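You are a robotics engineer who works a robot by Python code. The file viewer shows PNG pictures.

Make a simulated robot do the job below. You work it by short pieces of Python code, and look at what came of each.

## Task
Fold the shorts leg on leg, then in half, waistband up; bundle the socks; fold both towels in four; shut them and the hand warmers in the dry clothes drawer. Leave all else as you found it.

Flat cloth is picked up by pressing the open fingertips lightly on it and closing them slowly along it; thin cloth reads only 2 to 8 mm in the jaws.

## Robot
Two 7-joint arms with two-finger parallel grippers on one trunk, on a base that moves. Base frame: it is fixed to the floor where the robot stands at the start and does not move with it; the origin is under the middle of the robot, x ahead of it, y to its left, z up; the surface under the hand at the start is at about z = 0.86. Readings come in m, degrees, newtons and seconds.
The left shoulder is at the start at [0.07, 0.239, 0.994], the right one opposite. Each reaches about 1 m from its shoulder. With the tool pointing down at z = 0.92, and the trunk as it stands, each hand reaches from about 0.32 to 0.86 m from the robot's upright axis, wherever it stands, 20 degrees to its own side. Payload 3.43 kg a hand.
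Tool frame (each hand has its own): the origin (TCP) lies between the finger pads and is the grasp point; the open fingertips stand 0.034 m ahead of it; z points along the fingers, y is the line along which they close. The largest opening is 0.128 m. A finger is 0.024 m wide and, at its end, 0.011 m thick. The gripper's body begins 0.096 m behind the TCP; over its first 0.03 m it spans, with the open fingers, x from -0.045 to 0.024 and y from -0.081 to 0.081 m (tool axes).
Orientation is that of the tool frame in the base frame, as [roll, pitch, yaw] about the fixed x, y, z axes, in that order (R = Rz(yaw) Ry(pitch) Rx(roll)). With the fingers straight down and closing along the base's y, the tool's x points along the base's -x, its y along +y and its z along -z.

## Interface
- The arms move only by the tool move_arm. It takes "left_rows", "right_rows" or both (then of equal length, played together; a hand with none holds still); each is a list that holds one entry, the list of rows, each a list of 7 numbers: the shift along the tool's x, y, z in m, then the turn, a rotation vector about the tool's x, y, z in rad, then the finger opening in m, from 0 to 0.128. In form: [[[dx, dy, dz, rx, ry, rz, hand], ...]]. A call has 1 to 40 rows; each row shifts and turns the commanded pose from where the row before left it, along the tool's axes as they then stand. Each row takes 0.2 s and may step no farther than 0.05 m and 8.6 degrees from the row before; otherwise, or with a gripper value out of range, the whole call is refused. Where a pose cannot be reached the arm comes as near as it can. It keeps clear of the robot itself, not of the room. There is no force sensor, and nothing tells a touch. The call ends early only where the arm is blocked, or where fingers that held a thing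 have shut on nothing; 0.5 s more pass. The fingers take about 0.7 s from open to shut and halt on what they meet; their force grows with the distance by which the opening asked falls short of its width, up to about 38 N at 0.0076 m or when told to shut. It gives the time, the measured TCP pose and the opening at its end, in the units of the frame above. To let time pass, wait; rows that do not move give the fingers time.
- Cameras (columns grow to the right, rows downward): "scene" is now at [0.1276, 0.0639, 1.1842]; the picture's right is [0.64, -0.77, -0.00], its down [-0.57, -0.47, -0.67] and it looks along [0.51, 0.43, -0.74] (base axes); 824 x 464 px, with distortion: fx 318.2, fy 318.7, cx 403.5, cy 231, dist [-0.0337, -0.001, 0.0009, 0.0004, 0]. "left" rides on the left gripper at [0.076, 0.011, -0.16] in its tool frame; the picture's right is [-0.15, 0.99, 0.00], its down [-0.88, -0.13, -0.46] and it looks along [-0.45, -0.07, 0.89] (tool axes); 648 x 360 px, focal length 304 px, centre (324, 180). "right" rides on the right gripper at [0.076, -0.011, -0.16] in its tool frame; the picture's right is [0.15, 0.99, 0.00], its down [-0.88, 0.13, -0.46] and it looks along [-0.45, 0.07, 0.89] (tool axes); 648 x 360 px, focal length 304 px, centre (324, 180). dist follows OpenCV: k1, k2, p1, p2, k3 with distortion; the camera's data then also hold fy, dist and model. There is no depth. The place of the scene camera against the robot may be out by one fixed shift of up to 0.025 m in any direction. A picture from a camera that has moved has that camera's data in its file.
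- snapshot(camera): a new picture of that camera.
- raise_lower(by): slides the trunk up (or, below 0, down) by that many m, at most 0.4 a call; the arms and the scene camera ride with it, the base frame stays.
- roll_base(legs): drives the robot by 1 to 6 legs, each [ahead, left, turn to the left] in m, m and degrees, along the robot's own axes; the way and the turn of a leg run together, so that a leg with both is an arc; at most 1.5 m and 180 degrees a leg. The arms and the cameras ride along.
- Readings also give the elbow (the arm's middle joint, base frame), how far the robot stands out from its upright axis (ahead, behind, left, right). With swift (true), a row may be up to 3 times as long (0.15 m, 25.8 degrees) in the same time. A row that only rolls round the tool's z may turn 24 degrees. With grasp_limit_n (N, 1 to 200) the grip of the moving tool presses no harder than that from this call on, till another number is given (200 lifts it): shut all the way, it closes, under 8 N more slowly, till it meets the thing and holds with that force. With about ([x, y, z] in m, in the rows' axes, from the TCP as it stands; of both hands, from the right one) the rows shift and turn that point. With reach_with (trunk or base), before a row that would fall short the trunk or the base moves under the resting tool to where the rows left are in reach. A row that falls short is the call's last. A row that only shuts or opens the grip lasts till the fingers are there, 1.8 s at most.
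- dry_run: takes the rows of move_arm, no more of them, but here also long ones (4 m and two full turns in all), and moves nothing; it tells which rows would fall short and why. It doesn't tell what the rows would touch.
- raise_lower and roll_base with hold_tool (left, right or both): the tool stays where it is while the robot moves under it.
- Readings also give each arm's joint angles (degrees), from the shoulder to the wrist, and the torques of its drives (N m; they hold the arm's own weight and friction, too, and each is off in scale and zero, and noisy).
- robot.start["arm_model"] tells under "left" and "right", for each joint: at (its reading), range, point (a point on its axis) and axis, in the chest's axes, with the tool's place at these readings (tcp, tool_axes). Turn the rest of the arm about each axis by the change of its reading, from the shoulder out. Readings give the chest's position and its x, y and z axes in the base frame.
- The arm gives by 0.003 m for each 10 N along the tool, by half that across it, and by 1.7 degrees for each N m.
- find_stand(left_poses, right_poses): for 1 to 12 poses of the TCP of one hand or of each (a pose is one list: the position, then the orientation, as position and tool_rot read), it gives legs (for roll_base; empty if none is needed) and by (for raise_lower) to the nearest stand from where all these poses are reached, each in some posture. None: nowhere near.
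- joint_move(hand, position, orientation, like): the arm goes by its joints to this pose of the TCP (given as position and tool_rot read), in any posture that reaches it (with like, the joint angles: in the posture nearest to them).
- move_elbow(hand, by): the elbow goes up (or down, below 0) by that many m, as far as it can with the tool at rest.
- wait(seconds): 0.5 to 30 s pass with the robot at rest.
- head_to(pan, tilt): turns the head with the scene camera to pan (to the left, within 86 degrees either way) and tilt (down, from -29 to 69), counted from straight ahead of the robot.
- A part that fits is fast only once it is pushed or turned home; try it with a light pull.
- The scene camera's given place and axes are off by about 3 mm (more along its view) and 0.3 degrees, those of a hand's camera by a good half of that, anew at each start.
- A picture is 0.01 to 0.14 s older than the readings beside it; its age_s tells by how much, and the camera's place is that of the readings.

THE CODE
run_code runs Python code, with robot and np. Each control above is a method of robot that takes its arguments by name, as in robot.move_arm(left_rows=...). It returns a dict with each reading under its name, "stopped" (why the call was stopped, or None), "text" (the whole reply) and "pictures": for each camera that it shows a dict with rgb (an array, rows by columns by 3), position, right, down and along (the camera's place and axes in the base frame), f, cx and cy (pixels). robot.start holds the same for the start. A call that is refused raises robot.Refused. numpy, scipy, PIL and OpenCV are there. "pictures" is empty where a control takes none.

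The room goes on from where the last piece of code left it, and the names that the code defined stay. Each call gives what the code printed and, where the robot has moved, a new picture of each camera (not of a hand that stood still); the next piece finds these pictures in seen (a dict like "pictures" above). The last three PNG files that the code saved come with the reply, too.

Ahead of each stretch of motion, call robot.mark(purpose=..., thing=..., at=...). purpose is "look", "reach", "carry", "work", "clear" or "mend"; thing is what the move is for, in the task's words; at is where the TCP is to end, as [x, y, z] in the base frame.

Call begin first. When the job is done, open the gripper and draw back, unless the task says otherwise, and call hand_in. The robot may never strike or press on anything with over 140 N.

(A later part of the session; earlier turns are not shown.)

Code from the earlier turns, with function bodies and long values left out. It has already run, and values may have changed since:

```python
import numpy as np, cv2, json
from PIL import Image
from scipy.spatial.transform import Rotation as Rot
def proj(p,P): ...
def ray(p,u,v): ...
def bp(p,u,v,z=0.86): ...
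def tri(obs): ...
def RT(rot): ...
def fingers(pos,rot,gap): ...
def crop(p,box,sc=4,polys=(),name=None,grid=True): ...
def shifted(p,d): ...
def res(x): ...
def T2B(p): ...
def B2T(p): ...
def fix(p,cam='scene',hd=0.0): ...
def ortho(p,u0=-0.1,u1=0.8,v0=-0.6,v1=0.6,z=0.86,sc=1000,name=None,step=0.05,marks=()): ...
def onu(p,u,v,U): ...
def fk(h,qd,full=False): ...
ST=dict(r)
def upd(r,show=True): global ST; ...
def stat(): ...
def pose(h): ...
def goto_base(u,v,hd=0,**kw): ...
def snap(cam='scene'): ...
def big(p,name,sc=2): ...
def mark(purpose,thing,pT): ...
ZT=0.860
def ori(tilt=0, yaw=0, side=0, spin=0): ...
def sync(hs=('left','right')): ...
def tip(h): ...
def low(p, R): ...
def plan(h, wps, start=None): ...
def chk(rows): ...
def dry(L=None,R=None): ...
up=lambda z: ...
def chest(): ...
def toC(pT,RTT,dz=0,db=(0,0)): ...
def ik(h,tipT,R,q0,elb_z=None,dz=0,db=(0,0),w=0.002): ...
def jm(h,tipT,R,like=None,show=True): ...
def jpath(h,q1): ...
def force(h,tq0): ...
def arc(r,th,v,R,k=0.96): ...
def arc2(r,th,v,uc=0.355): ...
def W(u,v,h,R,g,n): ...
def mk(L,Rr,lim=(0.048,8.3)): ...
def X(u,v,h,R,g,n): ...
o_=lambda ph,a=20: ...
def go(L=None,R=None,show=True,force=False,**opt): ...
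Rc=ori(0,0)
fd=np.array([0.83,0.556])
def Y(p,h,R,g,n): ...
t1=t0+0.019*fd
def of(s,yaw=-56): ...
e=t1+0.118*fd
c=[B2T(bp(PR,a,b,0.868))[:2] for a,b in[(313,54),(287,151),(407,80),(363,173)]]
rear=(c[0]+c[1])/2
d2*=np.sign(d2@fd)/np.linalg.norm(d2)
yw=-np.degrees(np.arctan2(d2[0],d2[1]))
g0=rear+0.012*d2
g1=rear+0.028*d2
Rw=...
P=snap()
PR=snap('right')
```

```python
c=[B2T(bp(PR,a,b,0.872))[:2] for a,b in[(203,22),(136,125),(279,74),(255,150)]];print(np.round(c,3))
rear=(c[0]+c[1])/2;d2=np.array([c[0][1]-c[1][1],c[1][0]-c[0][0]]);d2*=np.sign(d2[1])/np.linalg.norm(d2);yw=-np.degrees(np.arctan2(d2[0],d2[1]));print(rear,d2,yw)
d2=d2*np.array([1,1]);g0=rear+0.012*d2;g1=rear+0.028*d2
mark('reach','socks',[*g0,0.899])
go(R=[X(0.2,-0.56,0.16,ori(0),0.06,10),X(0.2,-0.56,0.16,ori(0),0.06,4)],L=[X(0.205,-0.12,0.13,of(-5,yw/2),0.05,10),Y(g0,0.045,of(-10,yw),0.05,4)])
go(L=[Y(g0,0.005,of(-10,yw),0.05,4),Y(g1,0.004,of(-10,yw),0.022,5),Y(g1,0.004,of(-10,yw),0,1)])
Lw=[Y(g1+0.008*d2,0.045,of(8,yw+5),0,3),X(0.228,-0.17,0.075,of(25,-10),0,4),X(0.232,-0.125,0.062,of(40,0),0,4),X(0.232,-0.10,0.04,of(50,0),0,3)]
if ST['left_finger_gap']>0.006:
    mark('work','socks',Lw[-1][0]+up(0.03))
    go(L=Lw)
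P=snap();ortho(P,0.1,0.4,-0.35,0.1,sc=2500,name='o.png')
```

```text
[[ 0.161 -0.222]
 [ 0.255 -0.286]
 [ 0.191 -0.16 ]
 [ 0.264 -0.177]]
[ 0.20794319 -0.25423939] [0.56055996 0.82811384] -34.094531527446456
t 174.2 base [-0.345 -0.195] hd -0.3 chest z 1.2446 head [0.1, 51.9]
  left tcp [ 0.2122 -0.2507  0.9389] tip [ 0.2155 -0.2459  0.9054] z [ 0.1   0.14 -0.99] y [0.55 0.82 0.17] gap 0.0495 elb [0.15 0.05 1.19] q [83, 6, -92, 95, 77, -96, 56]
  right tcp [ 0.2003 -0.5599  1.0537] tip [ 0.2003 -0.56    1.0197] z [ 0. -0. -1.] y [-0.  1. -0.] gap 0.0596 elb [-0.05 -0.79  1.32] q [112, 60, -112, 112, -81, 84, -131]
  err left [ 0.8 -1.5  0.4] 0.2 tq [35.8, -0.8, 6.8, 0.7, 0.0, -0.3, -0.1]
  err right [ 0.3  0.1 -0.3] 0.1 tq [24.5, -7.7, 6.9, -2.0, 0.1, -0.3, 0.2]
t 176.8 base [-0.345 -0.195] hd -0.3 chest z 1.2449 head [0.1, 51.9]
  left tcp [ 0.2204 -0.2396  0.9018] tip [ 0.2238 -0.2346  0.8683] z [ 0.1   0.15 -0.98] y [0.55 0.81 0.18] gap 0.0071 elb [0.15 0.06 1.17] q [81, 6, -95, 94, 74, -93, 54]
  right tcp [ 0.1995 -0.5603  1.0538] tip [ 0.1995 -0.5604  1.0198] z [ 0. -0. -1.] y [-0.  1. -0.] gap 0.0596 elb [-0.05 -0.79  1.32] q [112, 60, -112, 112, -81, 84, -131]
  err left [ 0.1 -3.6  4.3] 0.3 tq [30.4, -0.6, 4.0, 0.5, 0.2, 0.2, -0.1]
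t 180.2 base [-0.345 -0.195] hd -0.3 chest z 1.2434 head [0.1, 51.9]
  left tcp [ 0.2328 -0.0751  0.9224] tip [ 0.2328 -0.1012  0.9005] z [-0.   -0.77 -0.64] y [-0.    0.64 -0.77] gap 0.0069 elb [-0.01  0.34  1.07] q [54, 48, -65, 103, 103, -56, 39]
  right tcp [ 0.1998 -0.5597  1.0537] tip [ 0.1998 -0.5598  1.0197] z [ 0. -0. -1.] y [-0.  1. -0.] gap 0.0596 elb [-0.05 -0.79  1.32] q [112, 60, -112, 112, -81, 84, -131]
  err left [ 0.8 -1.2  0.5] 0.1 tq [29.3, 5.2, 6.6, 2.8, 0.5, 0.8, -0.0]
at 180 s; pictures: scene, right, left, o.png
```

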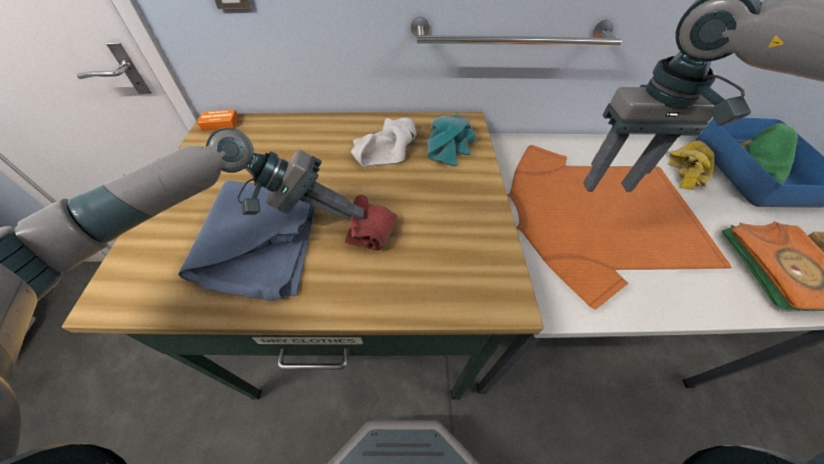

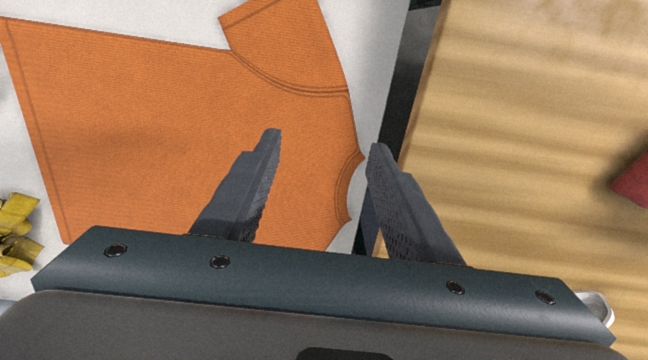

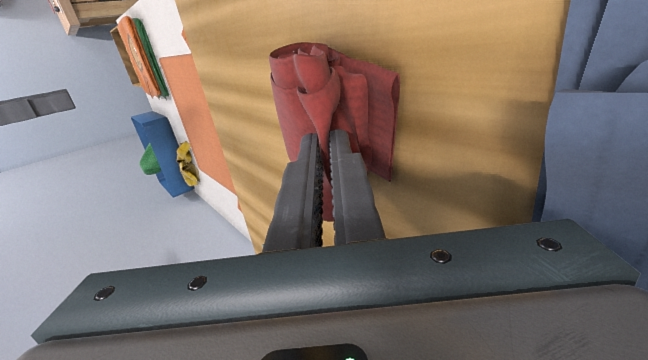

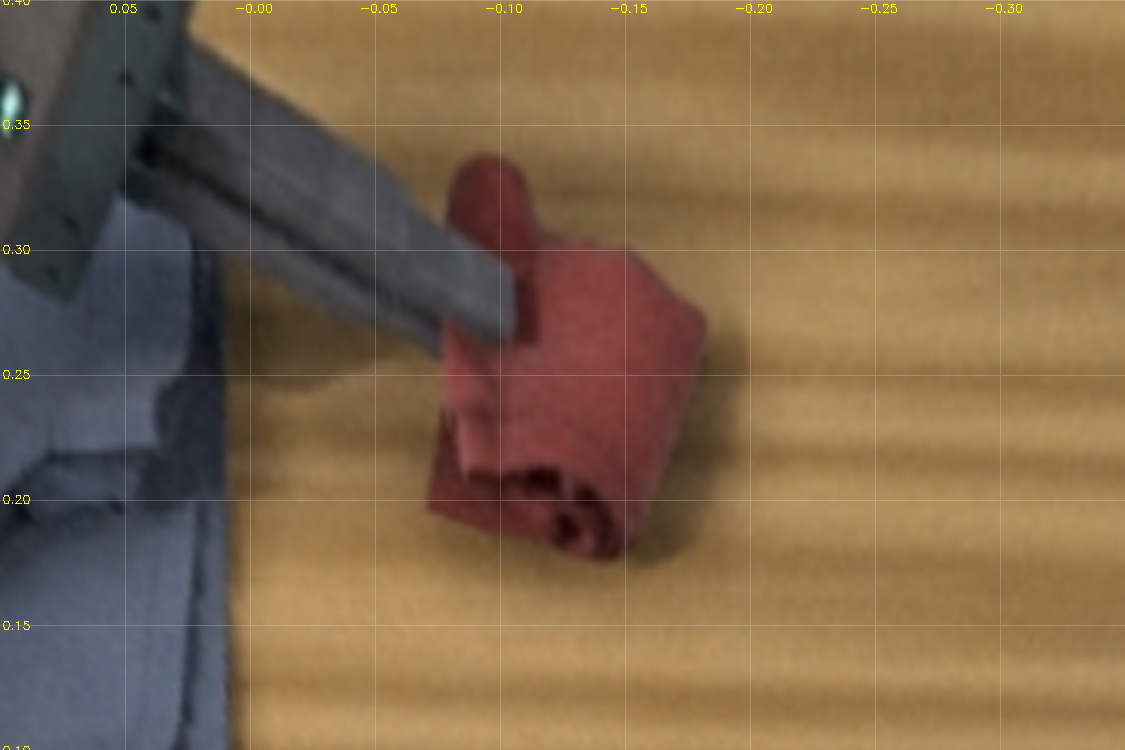

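```python
mark('clear','socks',[0.22,-0.08,1.02])
go(L=[X(0.232,-0.092,0.03,of(48,0),0,2),X(0.232,-0.092,0.031,of(48,0),0.022,2),X(0.232,-0.062,0.062,of(42,0),0.028,3),X(0.21,-0.06,0.13,of(0,0),0.06,7)])
P=snap();ortho(P,0.1,0.4,-0.35,0.1,sc=2500,name='o.png');PL=snap('left');crop(PL,(100,0,400,220),4,name='a.png');
```

```text
t 183.9 base [-0.345 -0.195] hd -0.3 chest z 1.2446 head [0.1, 51.9]
  left tcp [ 0.2101 -0.0616  1.0245] tip [ 0.2103 -0.0617  0.9905] z [ 0. -0. -1.] y [-0.  1. -0.] gap 0.06 elb [0.1  0.26 1.22] q [84, 34, -80, 112, 88, -98, 78]
  right tcp [ 0.1998 -0.56    1.0536] tip [ 0.1998 -0.56    1.0196] z [ 0. -0. -1.] y [-0.  1. -0.] gap 0.0596 elb [-0.05 -0.79  1.32] q [112, 60, -112, 112, -81, 84, -131]
  err left [ 0.1 -1.6  0.5] 0.3 tq [34.3, 0.1, 6.7, 0.2, 0.2, -0.1, -0.2]
at 184 s; pictures: scene, left, o.png, a.png
```

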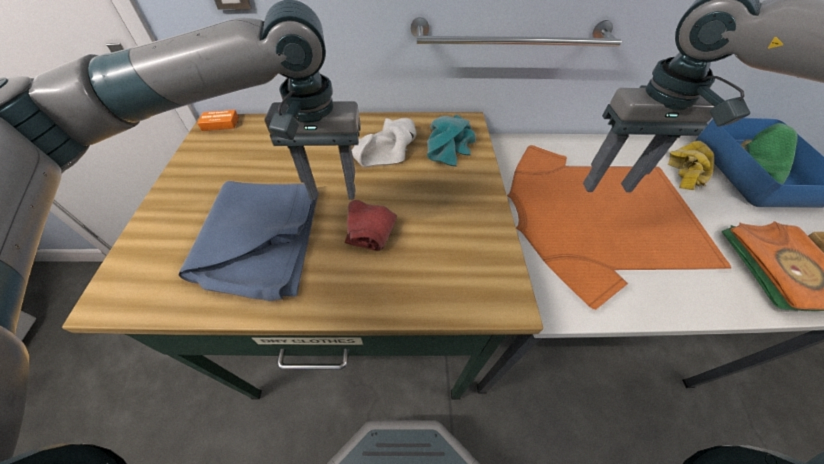

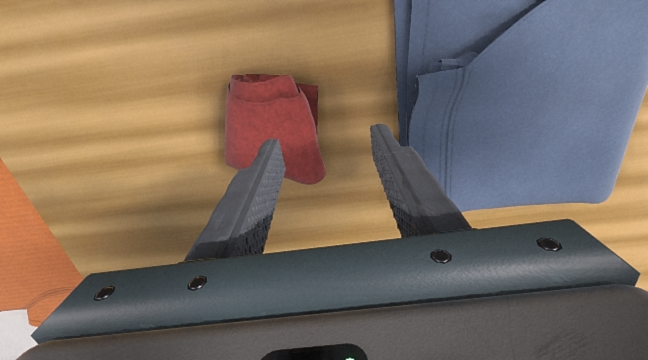

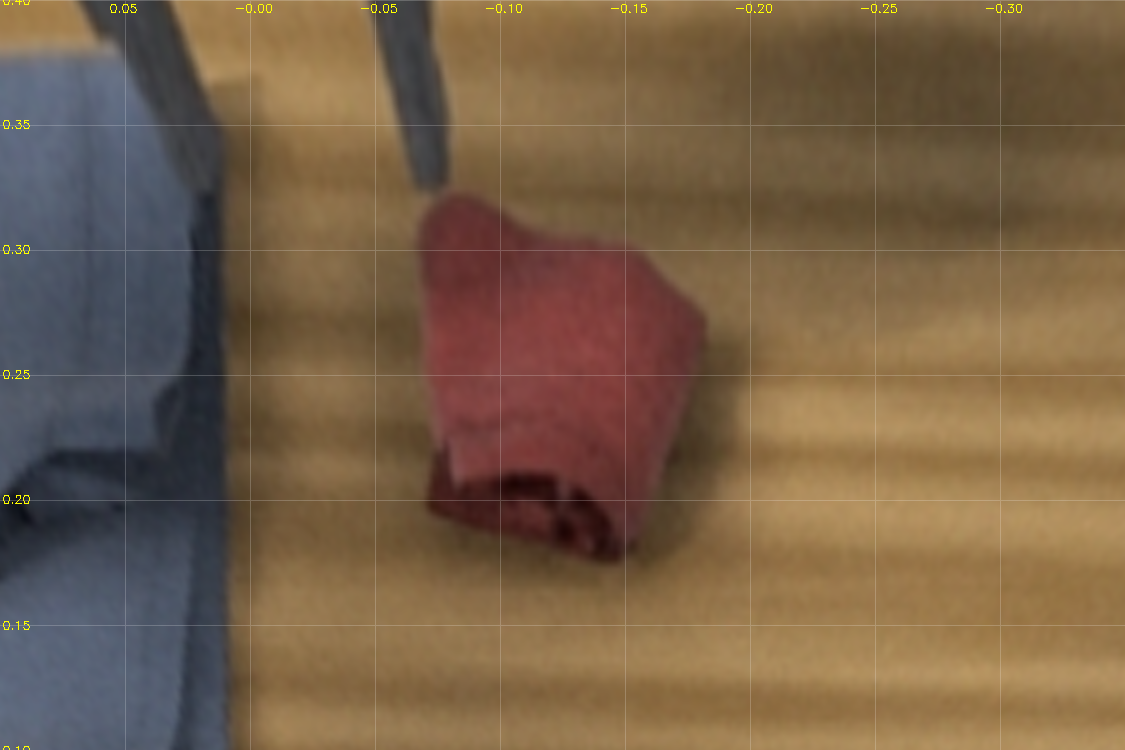

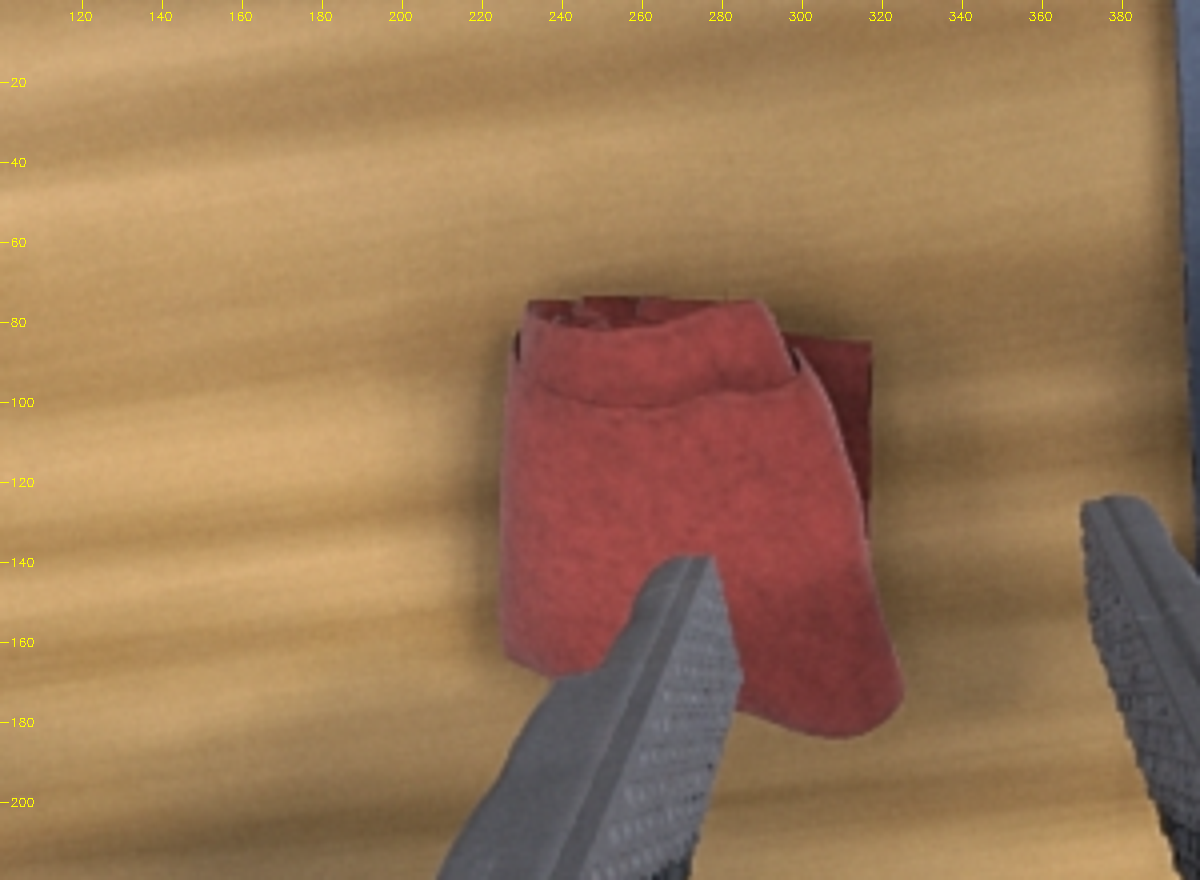

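```python
Ry=ori(0,70)
mark('reach','shorts',[0.25,0.19,0.90])
go(L=[X(0.245,0.17,0.07,Ry,0.10,9),X(0.25,0.19,0.02,Ry,0.10,3),X(0.25,0.19,0.009,Ry,0.10,2)])
mark('carry','shorts',[0.25,0.375,0.90])
go(L=[X(0.247,0.28,0.009,Ry,0.10,6),X(0.245,0.375,0.009,Ry,0.10,6),X(0.245,0.375,0.07,Ry,0.10,3)])
P=snap();ortho(P,-0.02,0.72,-0.47,0.47,sc=1400,name='o.png')
```

```text
t 187.1 base [-0.345 -0.195] hd -0.3 chest z 1.2442 head [0.1, 51.9]
  left tcp [0.2498 0.1887 0.9049] tip [0.2496 0.1887 0.8709] z [-0. -0. -1.] y [-0.94  0.34  0.  ] gap 0.1001 elb [-0.02  0.39  1.17] q [73, 58, -81, 100, 80, -86, 112]
  right tcp [ 0.1995 -0.5595  1.0539] tip [ 0.1995 -0.5596  1.0199] z [ 0. -0. -1.] y [-0.  1. -0.] gap 0.0596 elb [-0.05 -0.79  1.32] q [112, 60, -112, 112, -81, 84, -131]
  err left [-0.2 -1.3  1.9] 0.3 tq [26.1, 3.2, 5.9, 0.9, -0.0, 0.3, -0.1]
t 190.7 base [-0.345 -0.195] hd -0.3 chest z 1.2454 head [0.1, 51.9]
  left tcp [0.2444 0.3744 0.9632] tip [0.2443 0.3743 0.9292] z [-0. -0. -1.] y [-0.94  0.34  0.  ] gap 0.1001 elb [-0.09  0.44  1.21] q [77, 69, -78, 85, 86, -89, 86]
  right tcp [ 0.1997 -0.5588  1.0541] tip [ 0.1997 -0.5589  1.0201] z [ 0. -0. -1.] y [-0.  1. -0.] gap 0.0596 elb [-0.05 -0.79  1.32] q [112, 60, -112, 112, -81, 84, -131]
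  err left [-0.6 -0.6 -0.8] 0.2 tq [25.8, 3.6, 6.8, 0.2, 0.1, 0.1, -0.1]
at 191 s; pictures: scene, left, o.png
```

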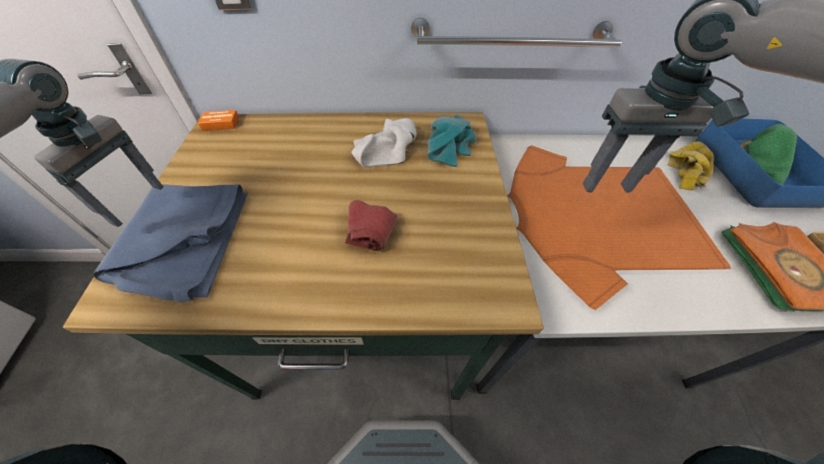

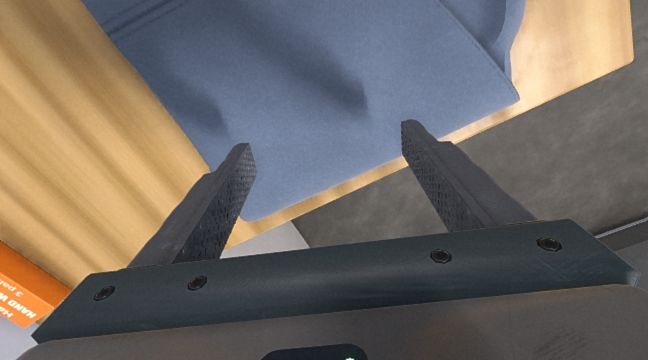

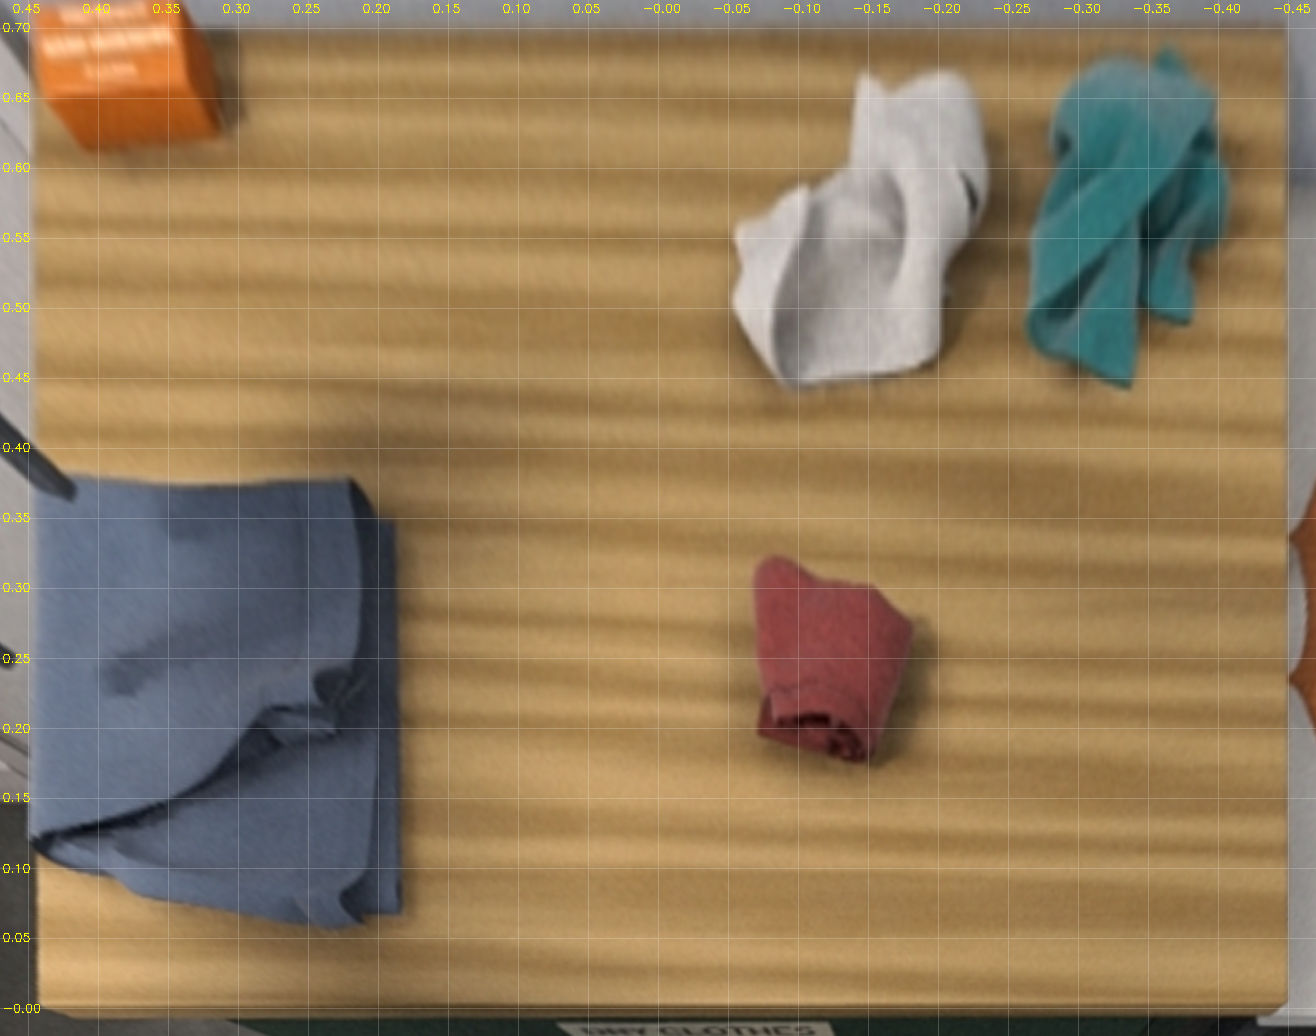

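```python
Rs=ori(0,-10)
mark('reach','socks',[0.235,-0.123,0.897])
go(L=[X(0.235,0.1,0.1,ori(0,30),0.12,7),X(0.235,-0.11,0.075,Rs,0.122,6),X(0.235,-0.122,0.04,Rs,0.122,2),X(0.235,-0.122,0.003,Rs,0.122,3),X(0.235,-0.122,0.003,Rs,0.078,3)],show=False)
mark('carry','socks',[0.28,0.115,0.897])
go(L=[X(0.26,0.0,0.003,ori(0,-4),0.078,6),X(0.28,0.11,0.003,ori(0,2),0.078,6),X(0.28,0.11,0.003,ori(0,2),0.115,2),X(0.28,0.11,0.07,ori(0,2),0.115,3),X(0.33,0.03,0.15,ori(15,-10),0.06,5)],
   R=[X(0.2,-0.56,0.16,ori(0),0.06,8),X(0.42,-0.30,0.13,ori(15,0),0.06,14)])
P=snap();PL=snap('left');PR=snap('right');big(PR,'a.png');big(PL,'b.png');crop(P,(330,100,500,185),8,name='c.png')
```

```text
err left [ 0.  -1.8  0.4] 0.4 tq [36.2, -0.1, 6.7, 1.5, 0.1, -0.0, -0.1]
t 201.9 base [-0.345 -0.195] hd -0.3 chest z 1.245 head [0.1, 51.9]
  left tcp [0.3217 0.0309 1.0426] tip [0.3304 0.0294 1.0098] z [ 0.25 -0.04 -0.97] y [0.17 0.98 0.  ] gap 0.0603 elb [0.06 0.31 1.23] q [86, 43, -79, 104, 77, -89, 50]
  right tcp [ 0.4115 -0.2993  1.023 ] tip [ 0.4203 -0.2995  0.9902] z [ 0.26 -0.01 -0.97] y [ 0.    1.   -0.01] gap 0.0596 elb [ 0.13 -0.55  1.32] q [101, 21, -108, 80, -90, 70, -120]
  err left [ 0.4 -0.6 -0.2] 0.0 tq [33.7, 0.7, 7.1, 0.2, -0.1, 0.3, -0.1]
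  err right [0.3 0.7 0.2] 0.3 tq [37.5, 0.7, 7.2, -1.9, -0.2, -0.2, 0.2]
at 202 s; pictures: scene, right, left, a.png, b.png, c.png
```

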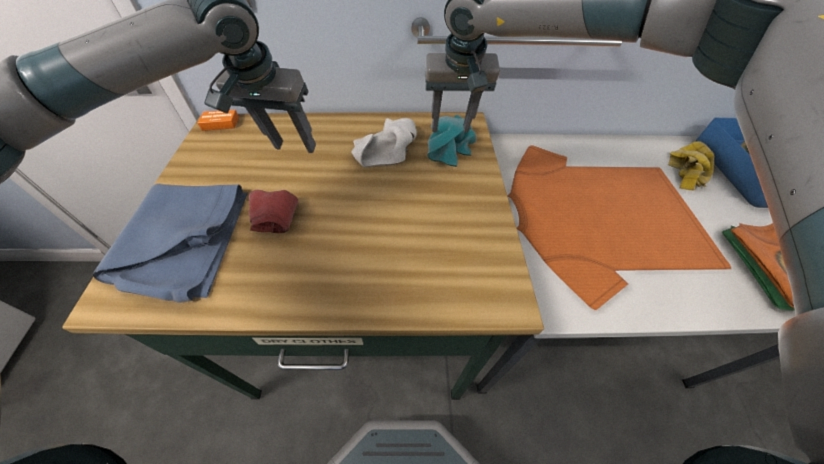

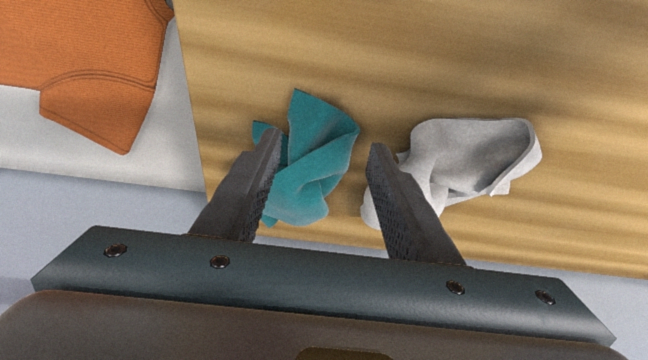

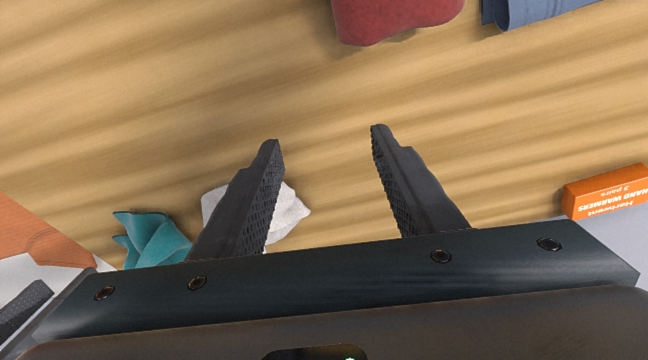

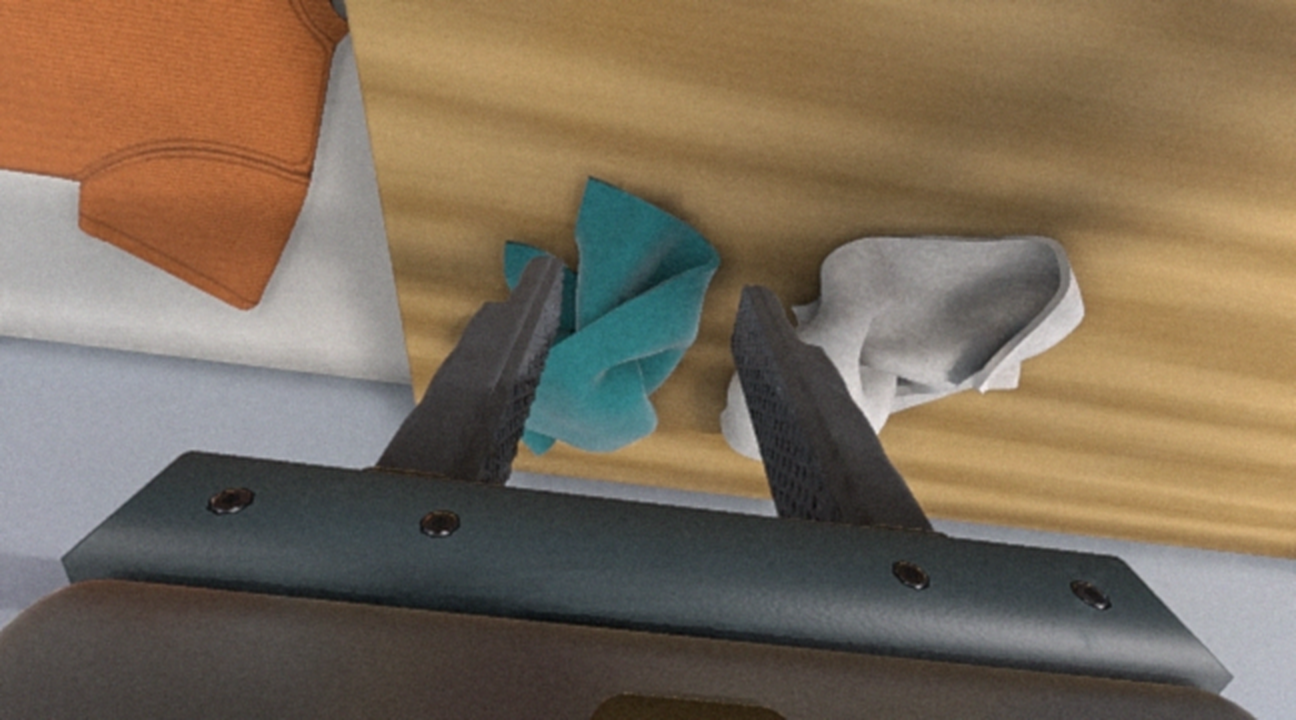

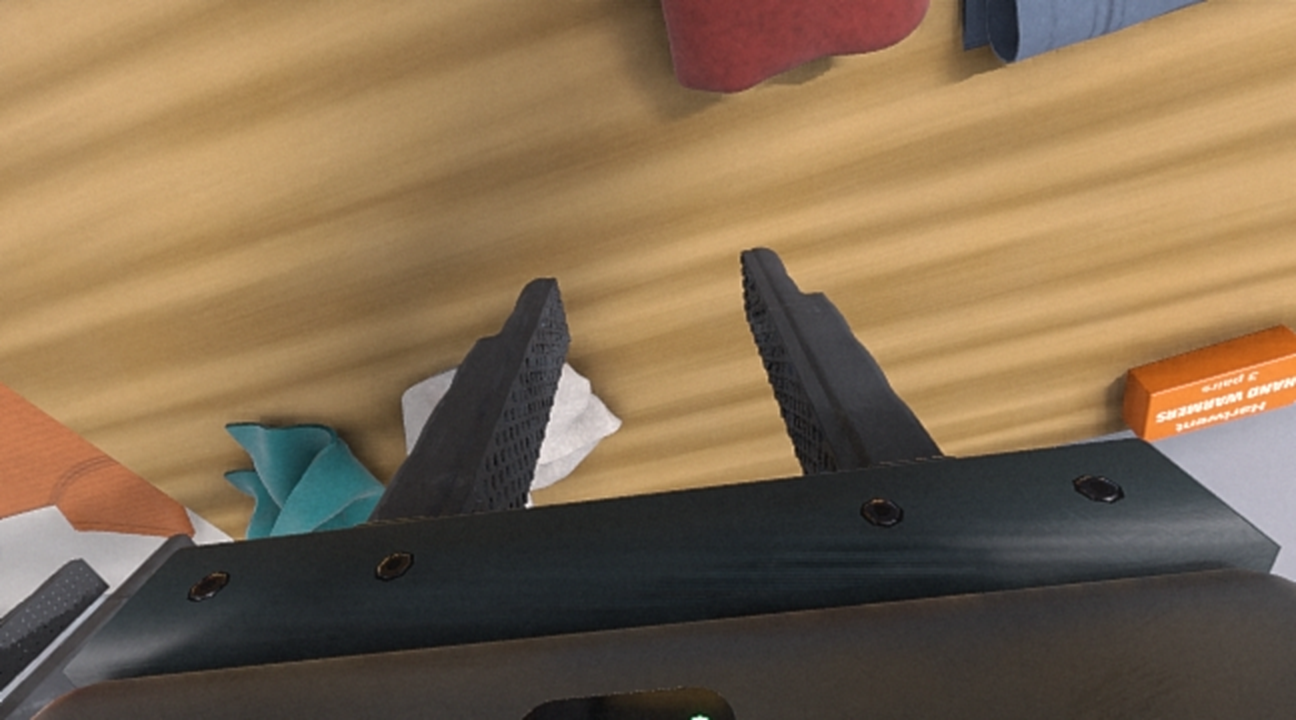

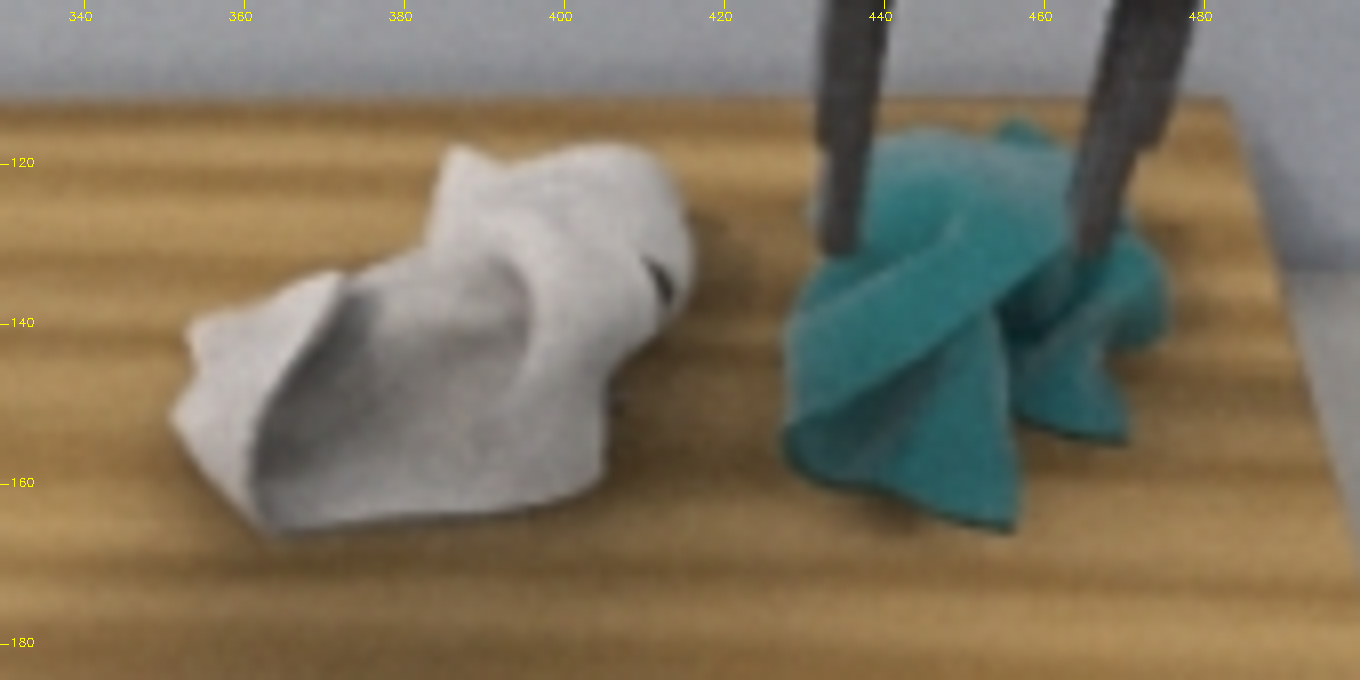

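```python
def enh(im,g=1.6):
    im=im.astype(float);lab=cv2.cvtColor(im.astype(np.uint8),cv2.COLOR_RGB2LAB)
    lab[...,0]=cv2.createCLAHE(2.5,(3,3)).apply(lab[...,0]);return cv2.cvtColor(lab,cv2.COLOR_LAB2RGB)
def snapavg(cam,n=4):
    ps=[snap(cam) for i in range(n)];p=dict(ps[0]);p['rgb']=np.mean([q['rgb'] for q in ps],0).astype(np.uint8);return p
PR=snapavg('right')
Image.fromarray(enh(crop(PR,(235,75,375,240),7))).save('a.png');Image.fromarray(enh(crop(PR,(350,100,560,240),7))).save('b.png')
for nm,ob in dict(C1=[(P,456.5,165.5),(PR,294.5,88.5),(PL,112.5,212.5)],C2=[(P,470.5,154.5),(PR,253,120.5),(PL,112.5,237)],W1=[(P,372,133.5),(PR,490,196)],W2=[(P,353.5,140),(PR,509,193)]).items():
    X_,e=tri(ob);print(nm,B2T(X_).round(4),e)
```

```text
C1 [ 0.4412 -0.335   0.8611] [array([-0.9,  0.8]), array([-1.4,  0.1]), array([-0.5,  1.3])]
C2 [ 0.4881 -0.3788  0.8601] [array([-0.7,  0.7]), array([-1.1,  0.5]), array([-0.4,  0.7])]
W1 [ 0.4966 -0.1163  0.9241] [array([-0.1, -0.2]), array([-0.2, -0.5])]
W2 [ 0.5246 -0.0611  0.8827] [array([0.1, 0.1]), array([0.2, 0.3])]
at 202 s; pictures: a.png, b.png
```

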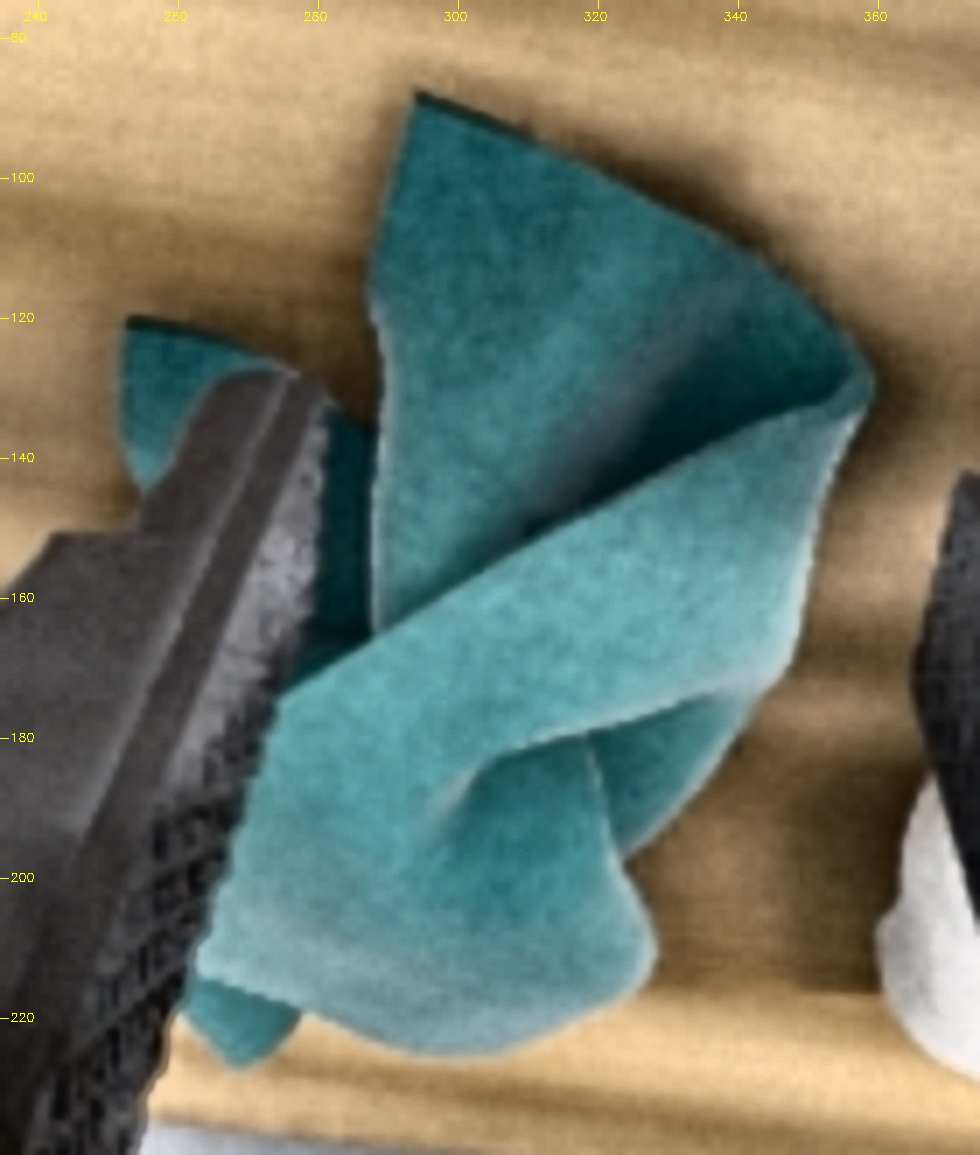

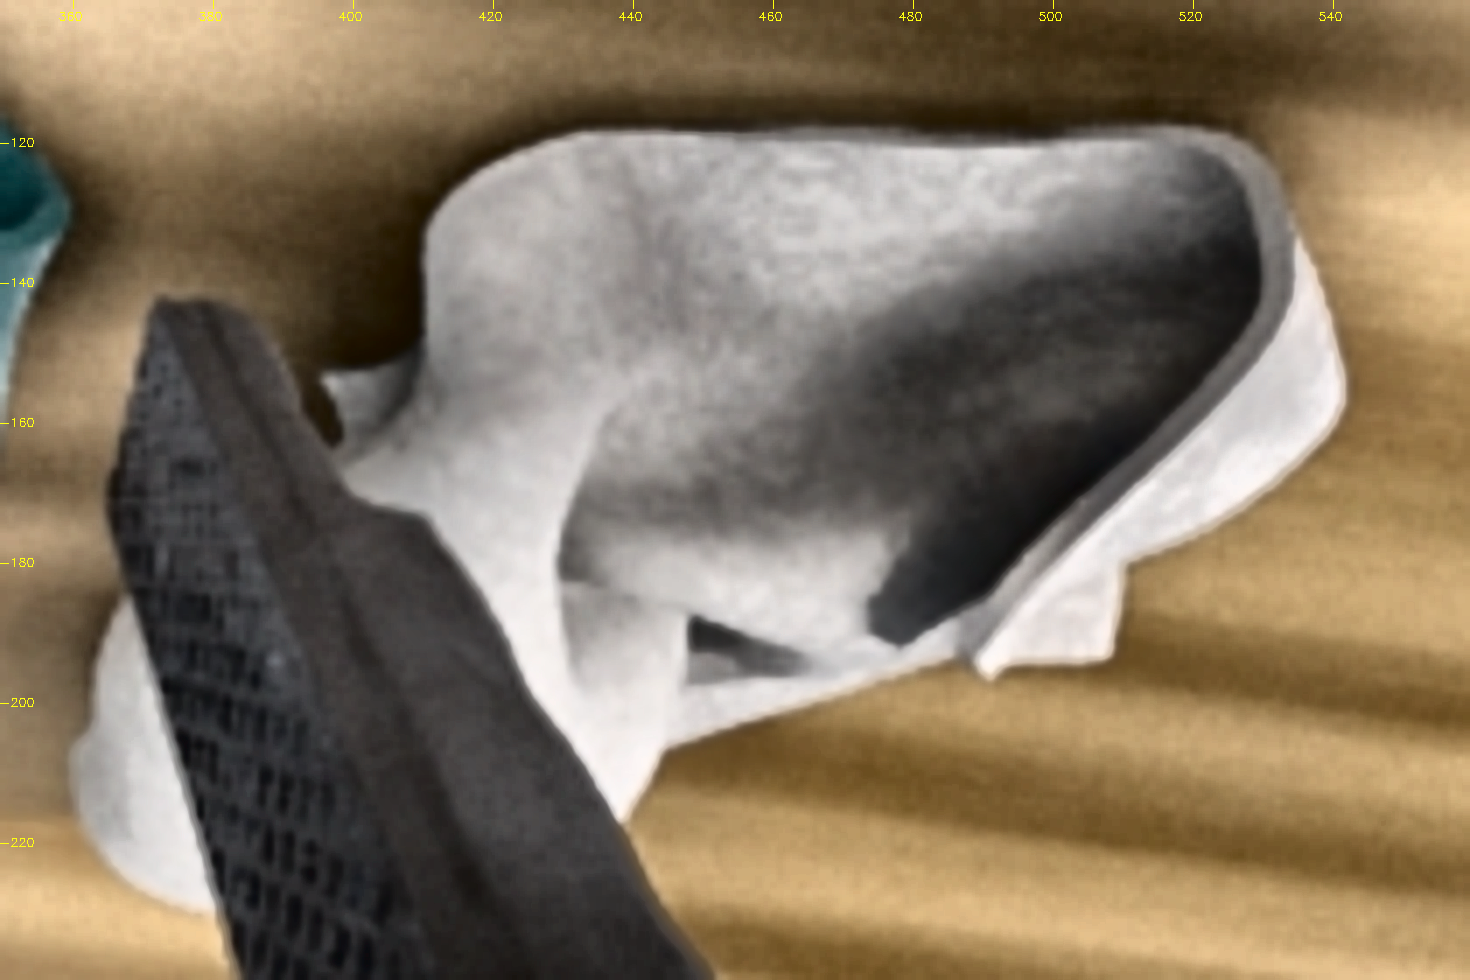

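```python
Rw1=ori(0,30);Rw1=Rot.from_euler('y',-15,degrees=True).as_matrix()@Rw1
mark('reach','white towel',[0.49,-0.105,0.93])
go(L=[X(0.475,-0.10,0.10,Rw1,0.055,7)],R=[X(0.27,-0.42,0.15,ori(10,0),0.06,7)])
PL=snapavg('left');Image.fromarray(enh(crop(PL,(150,40,450,250),4))).save('a.png')
print(proj(PL,T2B([0.4966,-0.1163,0.9241])))
```

```text
t 204.5 base [-0.345 -0.195] hd -0.3 chest z 1.2443 head [0.1, 51.9]
  left tcp [ 0.467  -0.1019  0.9927] tip [ 0.4758 -0.1018  0.9599] z [ 0.26  0.   -0.97] y [-0.48  0.87 -0.13] gap 0.0543 elb [0.15 0.12 1.2 ] q [84, 15, -80, 63, 69, -84, 77]
  right tcp [ 0.264  -0.4197  1.0431] tip [ 0.2698 -0.4196  1.0096] z [ 0.17  0.   -0.99] y [0. 1. 0.] gap 0.0596 elb [ 0.04 -0.7   1.34] q [108, 43, -110, 111, -90, 75, -113]
  err left [ 0.8 -1.9 -0.1] 0.3 tq [42.9, -0.2, 5.9, 1.3, -0.1, 0.3, -0.1]
  err right [-0.1  0.3 -0.4] 0.3 tq [30.8, -3.7, 7.6, -1.1, -0.0, -0.2, 0.1]
[302.67910118 137.33532908]
at 205 s; pictures: scene, right, left, a.png
```

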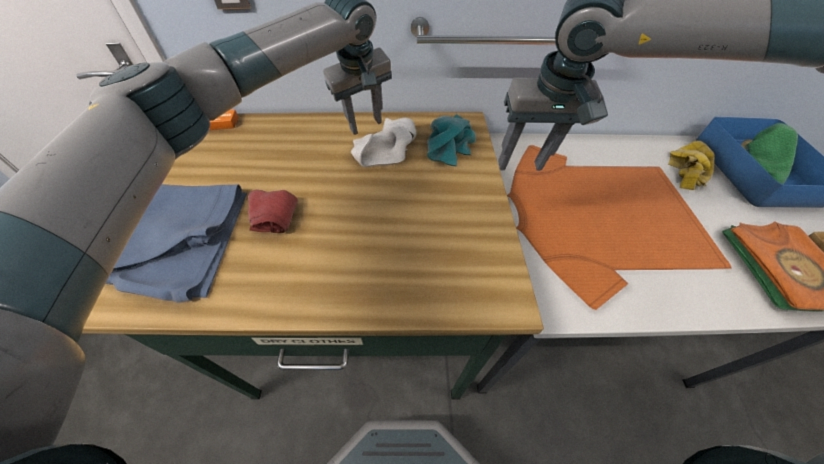

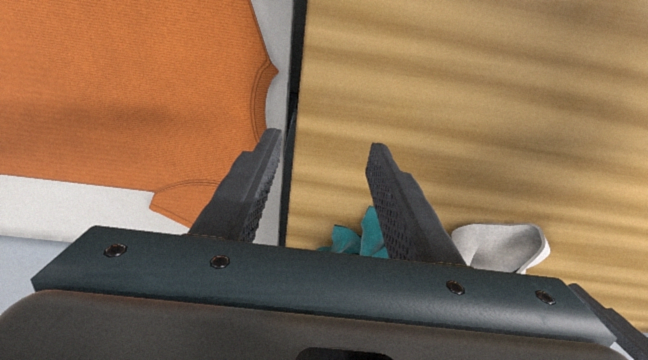

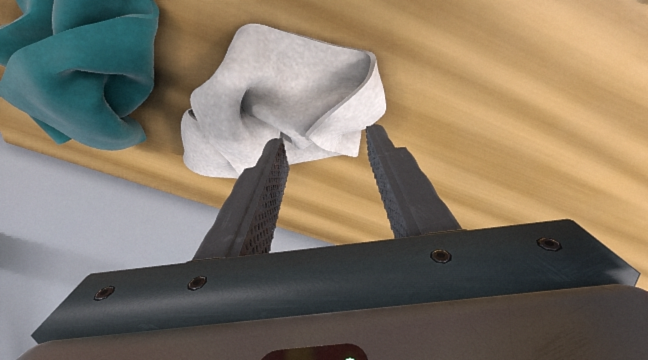

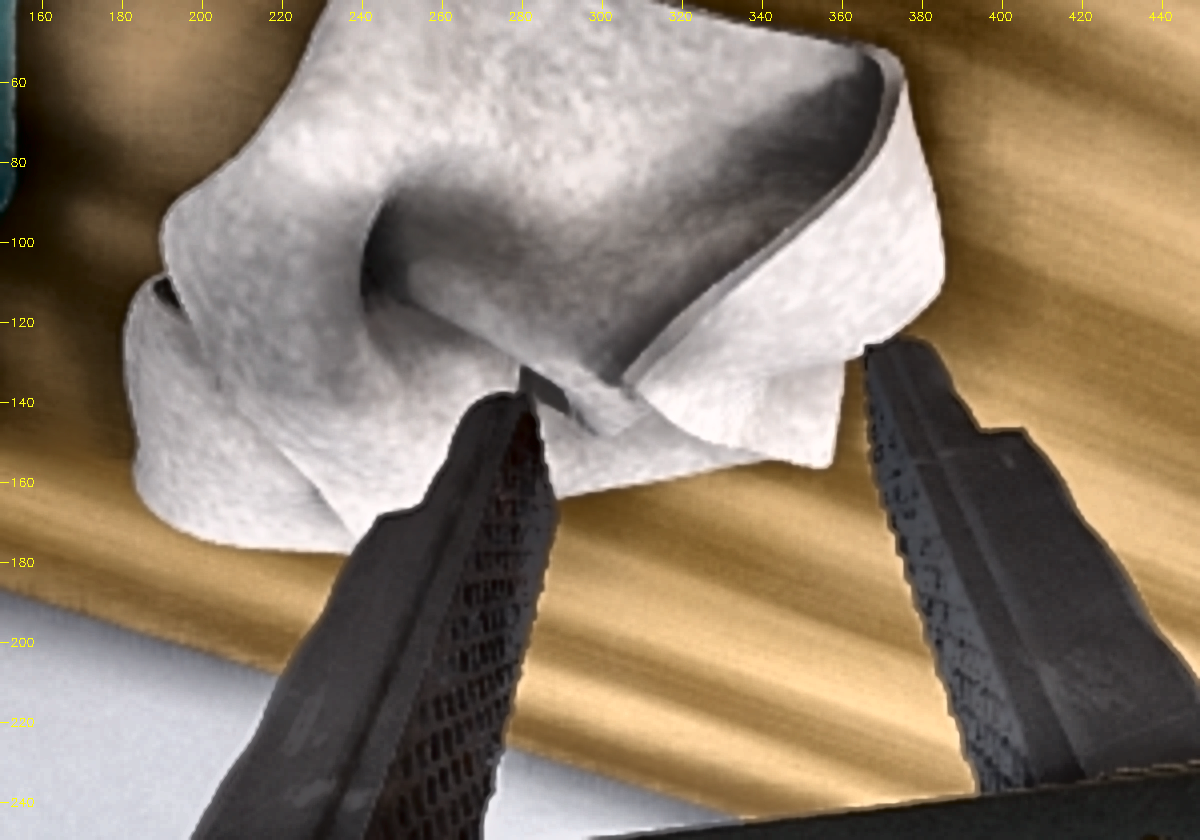

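```python
Rw2=Rot.from_euler('x',22,degrees=True).as_matrix()@Rot.from_euler('y',-12,degrees=True).as_matrix()@ori(0,22)
tg=np.array([0.495,-0.101,ZT+0.043]);zz=Rw2[:,2];print(zz)
go(L=[(tg-0.04*zz,Rw2,0.042,4),(tg,Rw2,0.04,4),(tg,Rw2,0.014,3),(tg,Rw2,0,1)])
if ST['left_finger_gap']>0.0012:
    mark('work','white towel',[0.25,-0.12,1.33])
    go(L=[X(0.46,-0.09,0.16,ori(12,25,10),0,5),X(0.34,-0.09,0.32,ori(20,30,-10),0,7),X(0.25,-0.11,0.43,ori(30,30,-30),0,7)])
    upd(robot.head_to(pan=0,tilt=35),False)
P=snap();big(P,'a.png')
```

```text
[ 0.20791169  0.36642054 -0.90692266]
t 209.5 base [-0.345 -0.195] hd -0.3 chest z 1.2443 head [0.1, 51.9]
  left tcp [ 0.4882 -0.1152  0.9344] tip [ 0.4953 -0.1028  0.9036] z [ 0.21  0.37 -0.91] y [-0.37  0.89  0.28] gap 0.0 elb [ 0.15 -0.02  1.19] q [83, -5, -90, 32, 61, -88, 59]
  right tcp [ 0.2641 -0.4198  1.0431] tip [ 0.2699 -0.4197  1.0096] z [ 0.17  0.   -0.99] y [0. 1. 0.] gap 0.0596 elb [ 0.04 -0.7   1.34] q [108, 43, -110, 111, -90, 75, -113]
  err left [ 0.3 -1.8  0.6] 0.1 tq [43.9, -0.6, 2.7, 0.4, -0.3, -0.3, -0.1]
at 210 s; pictures: scene, left, a.png
```

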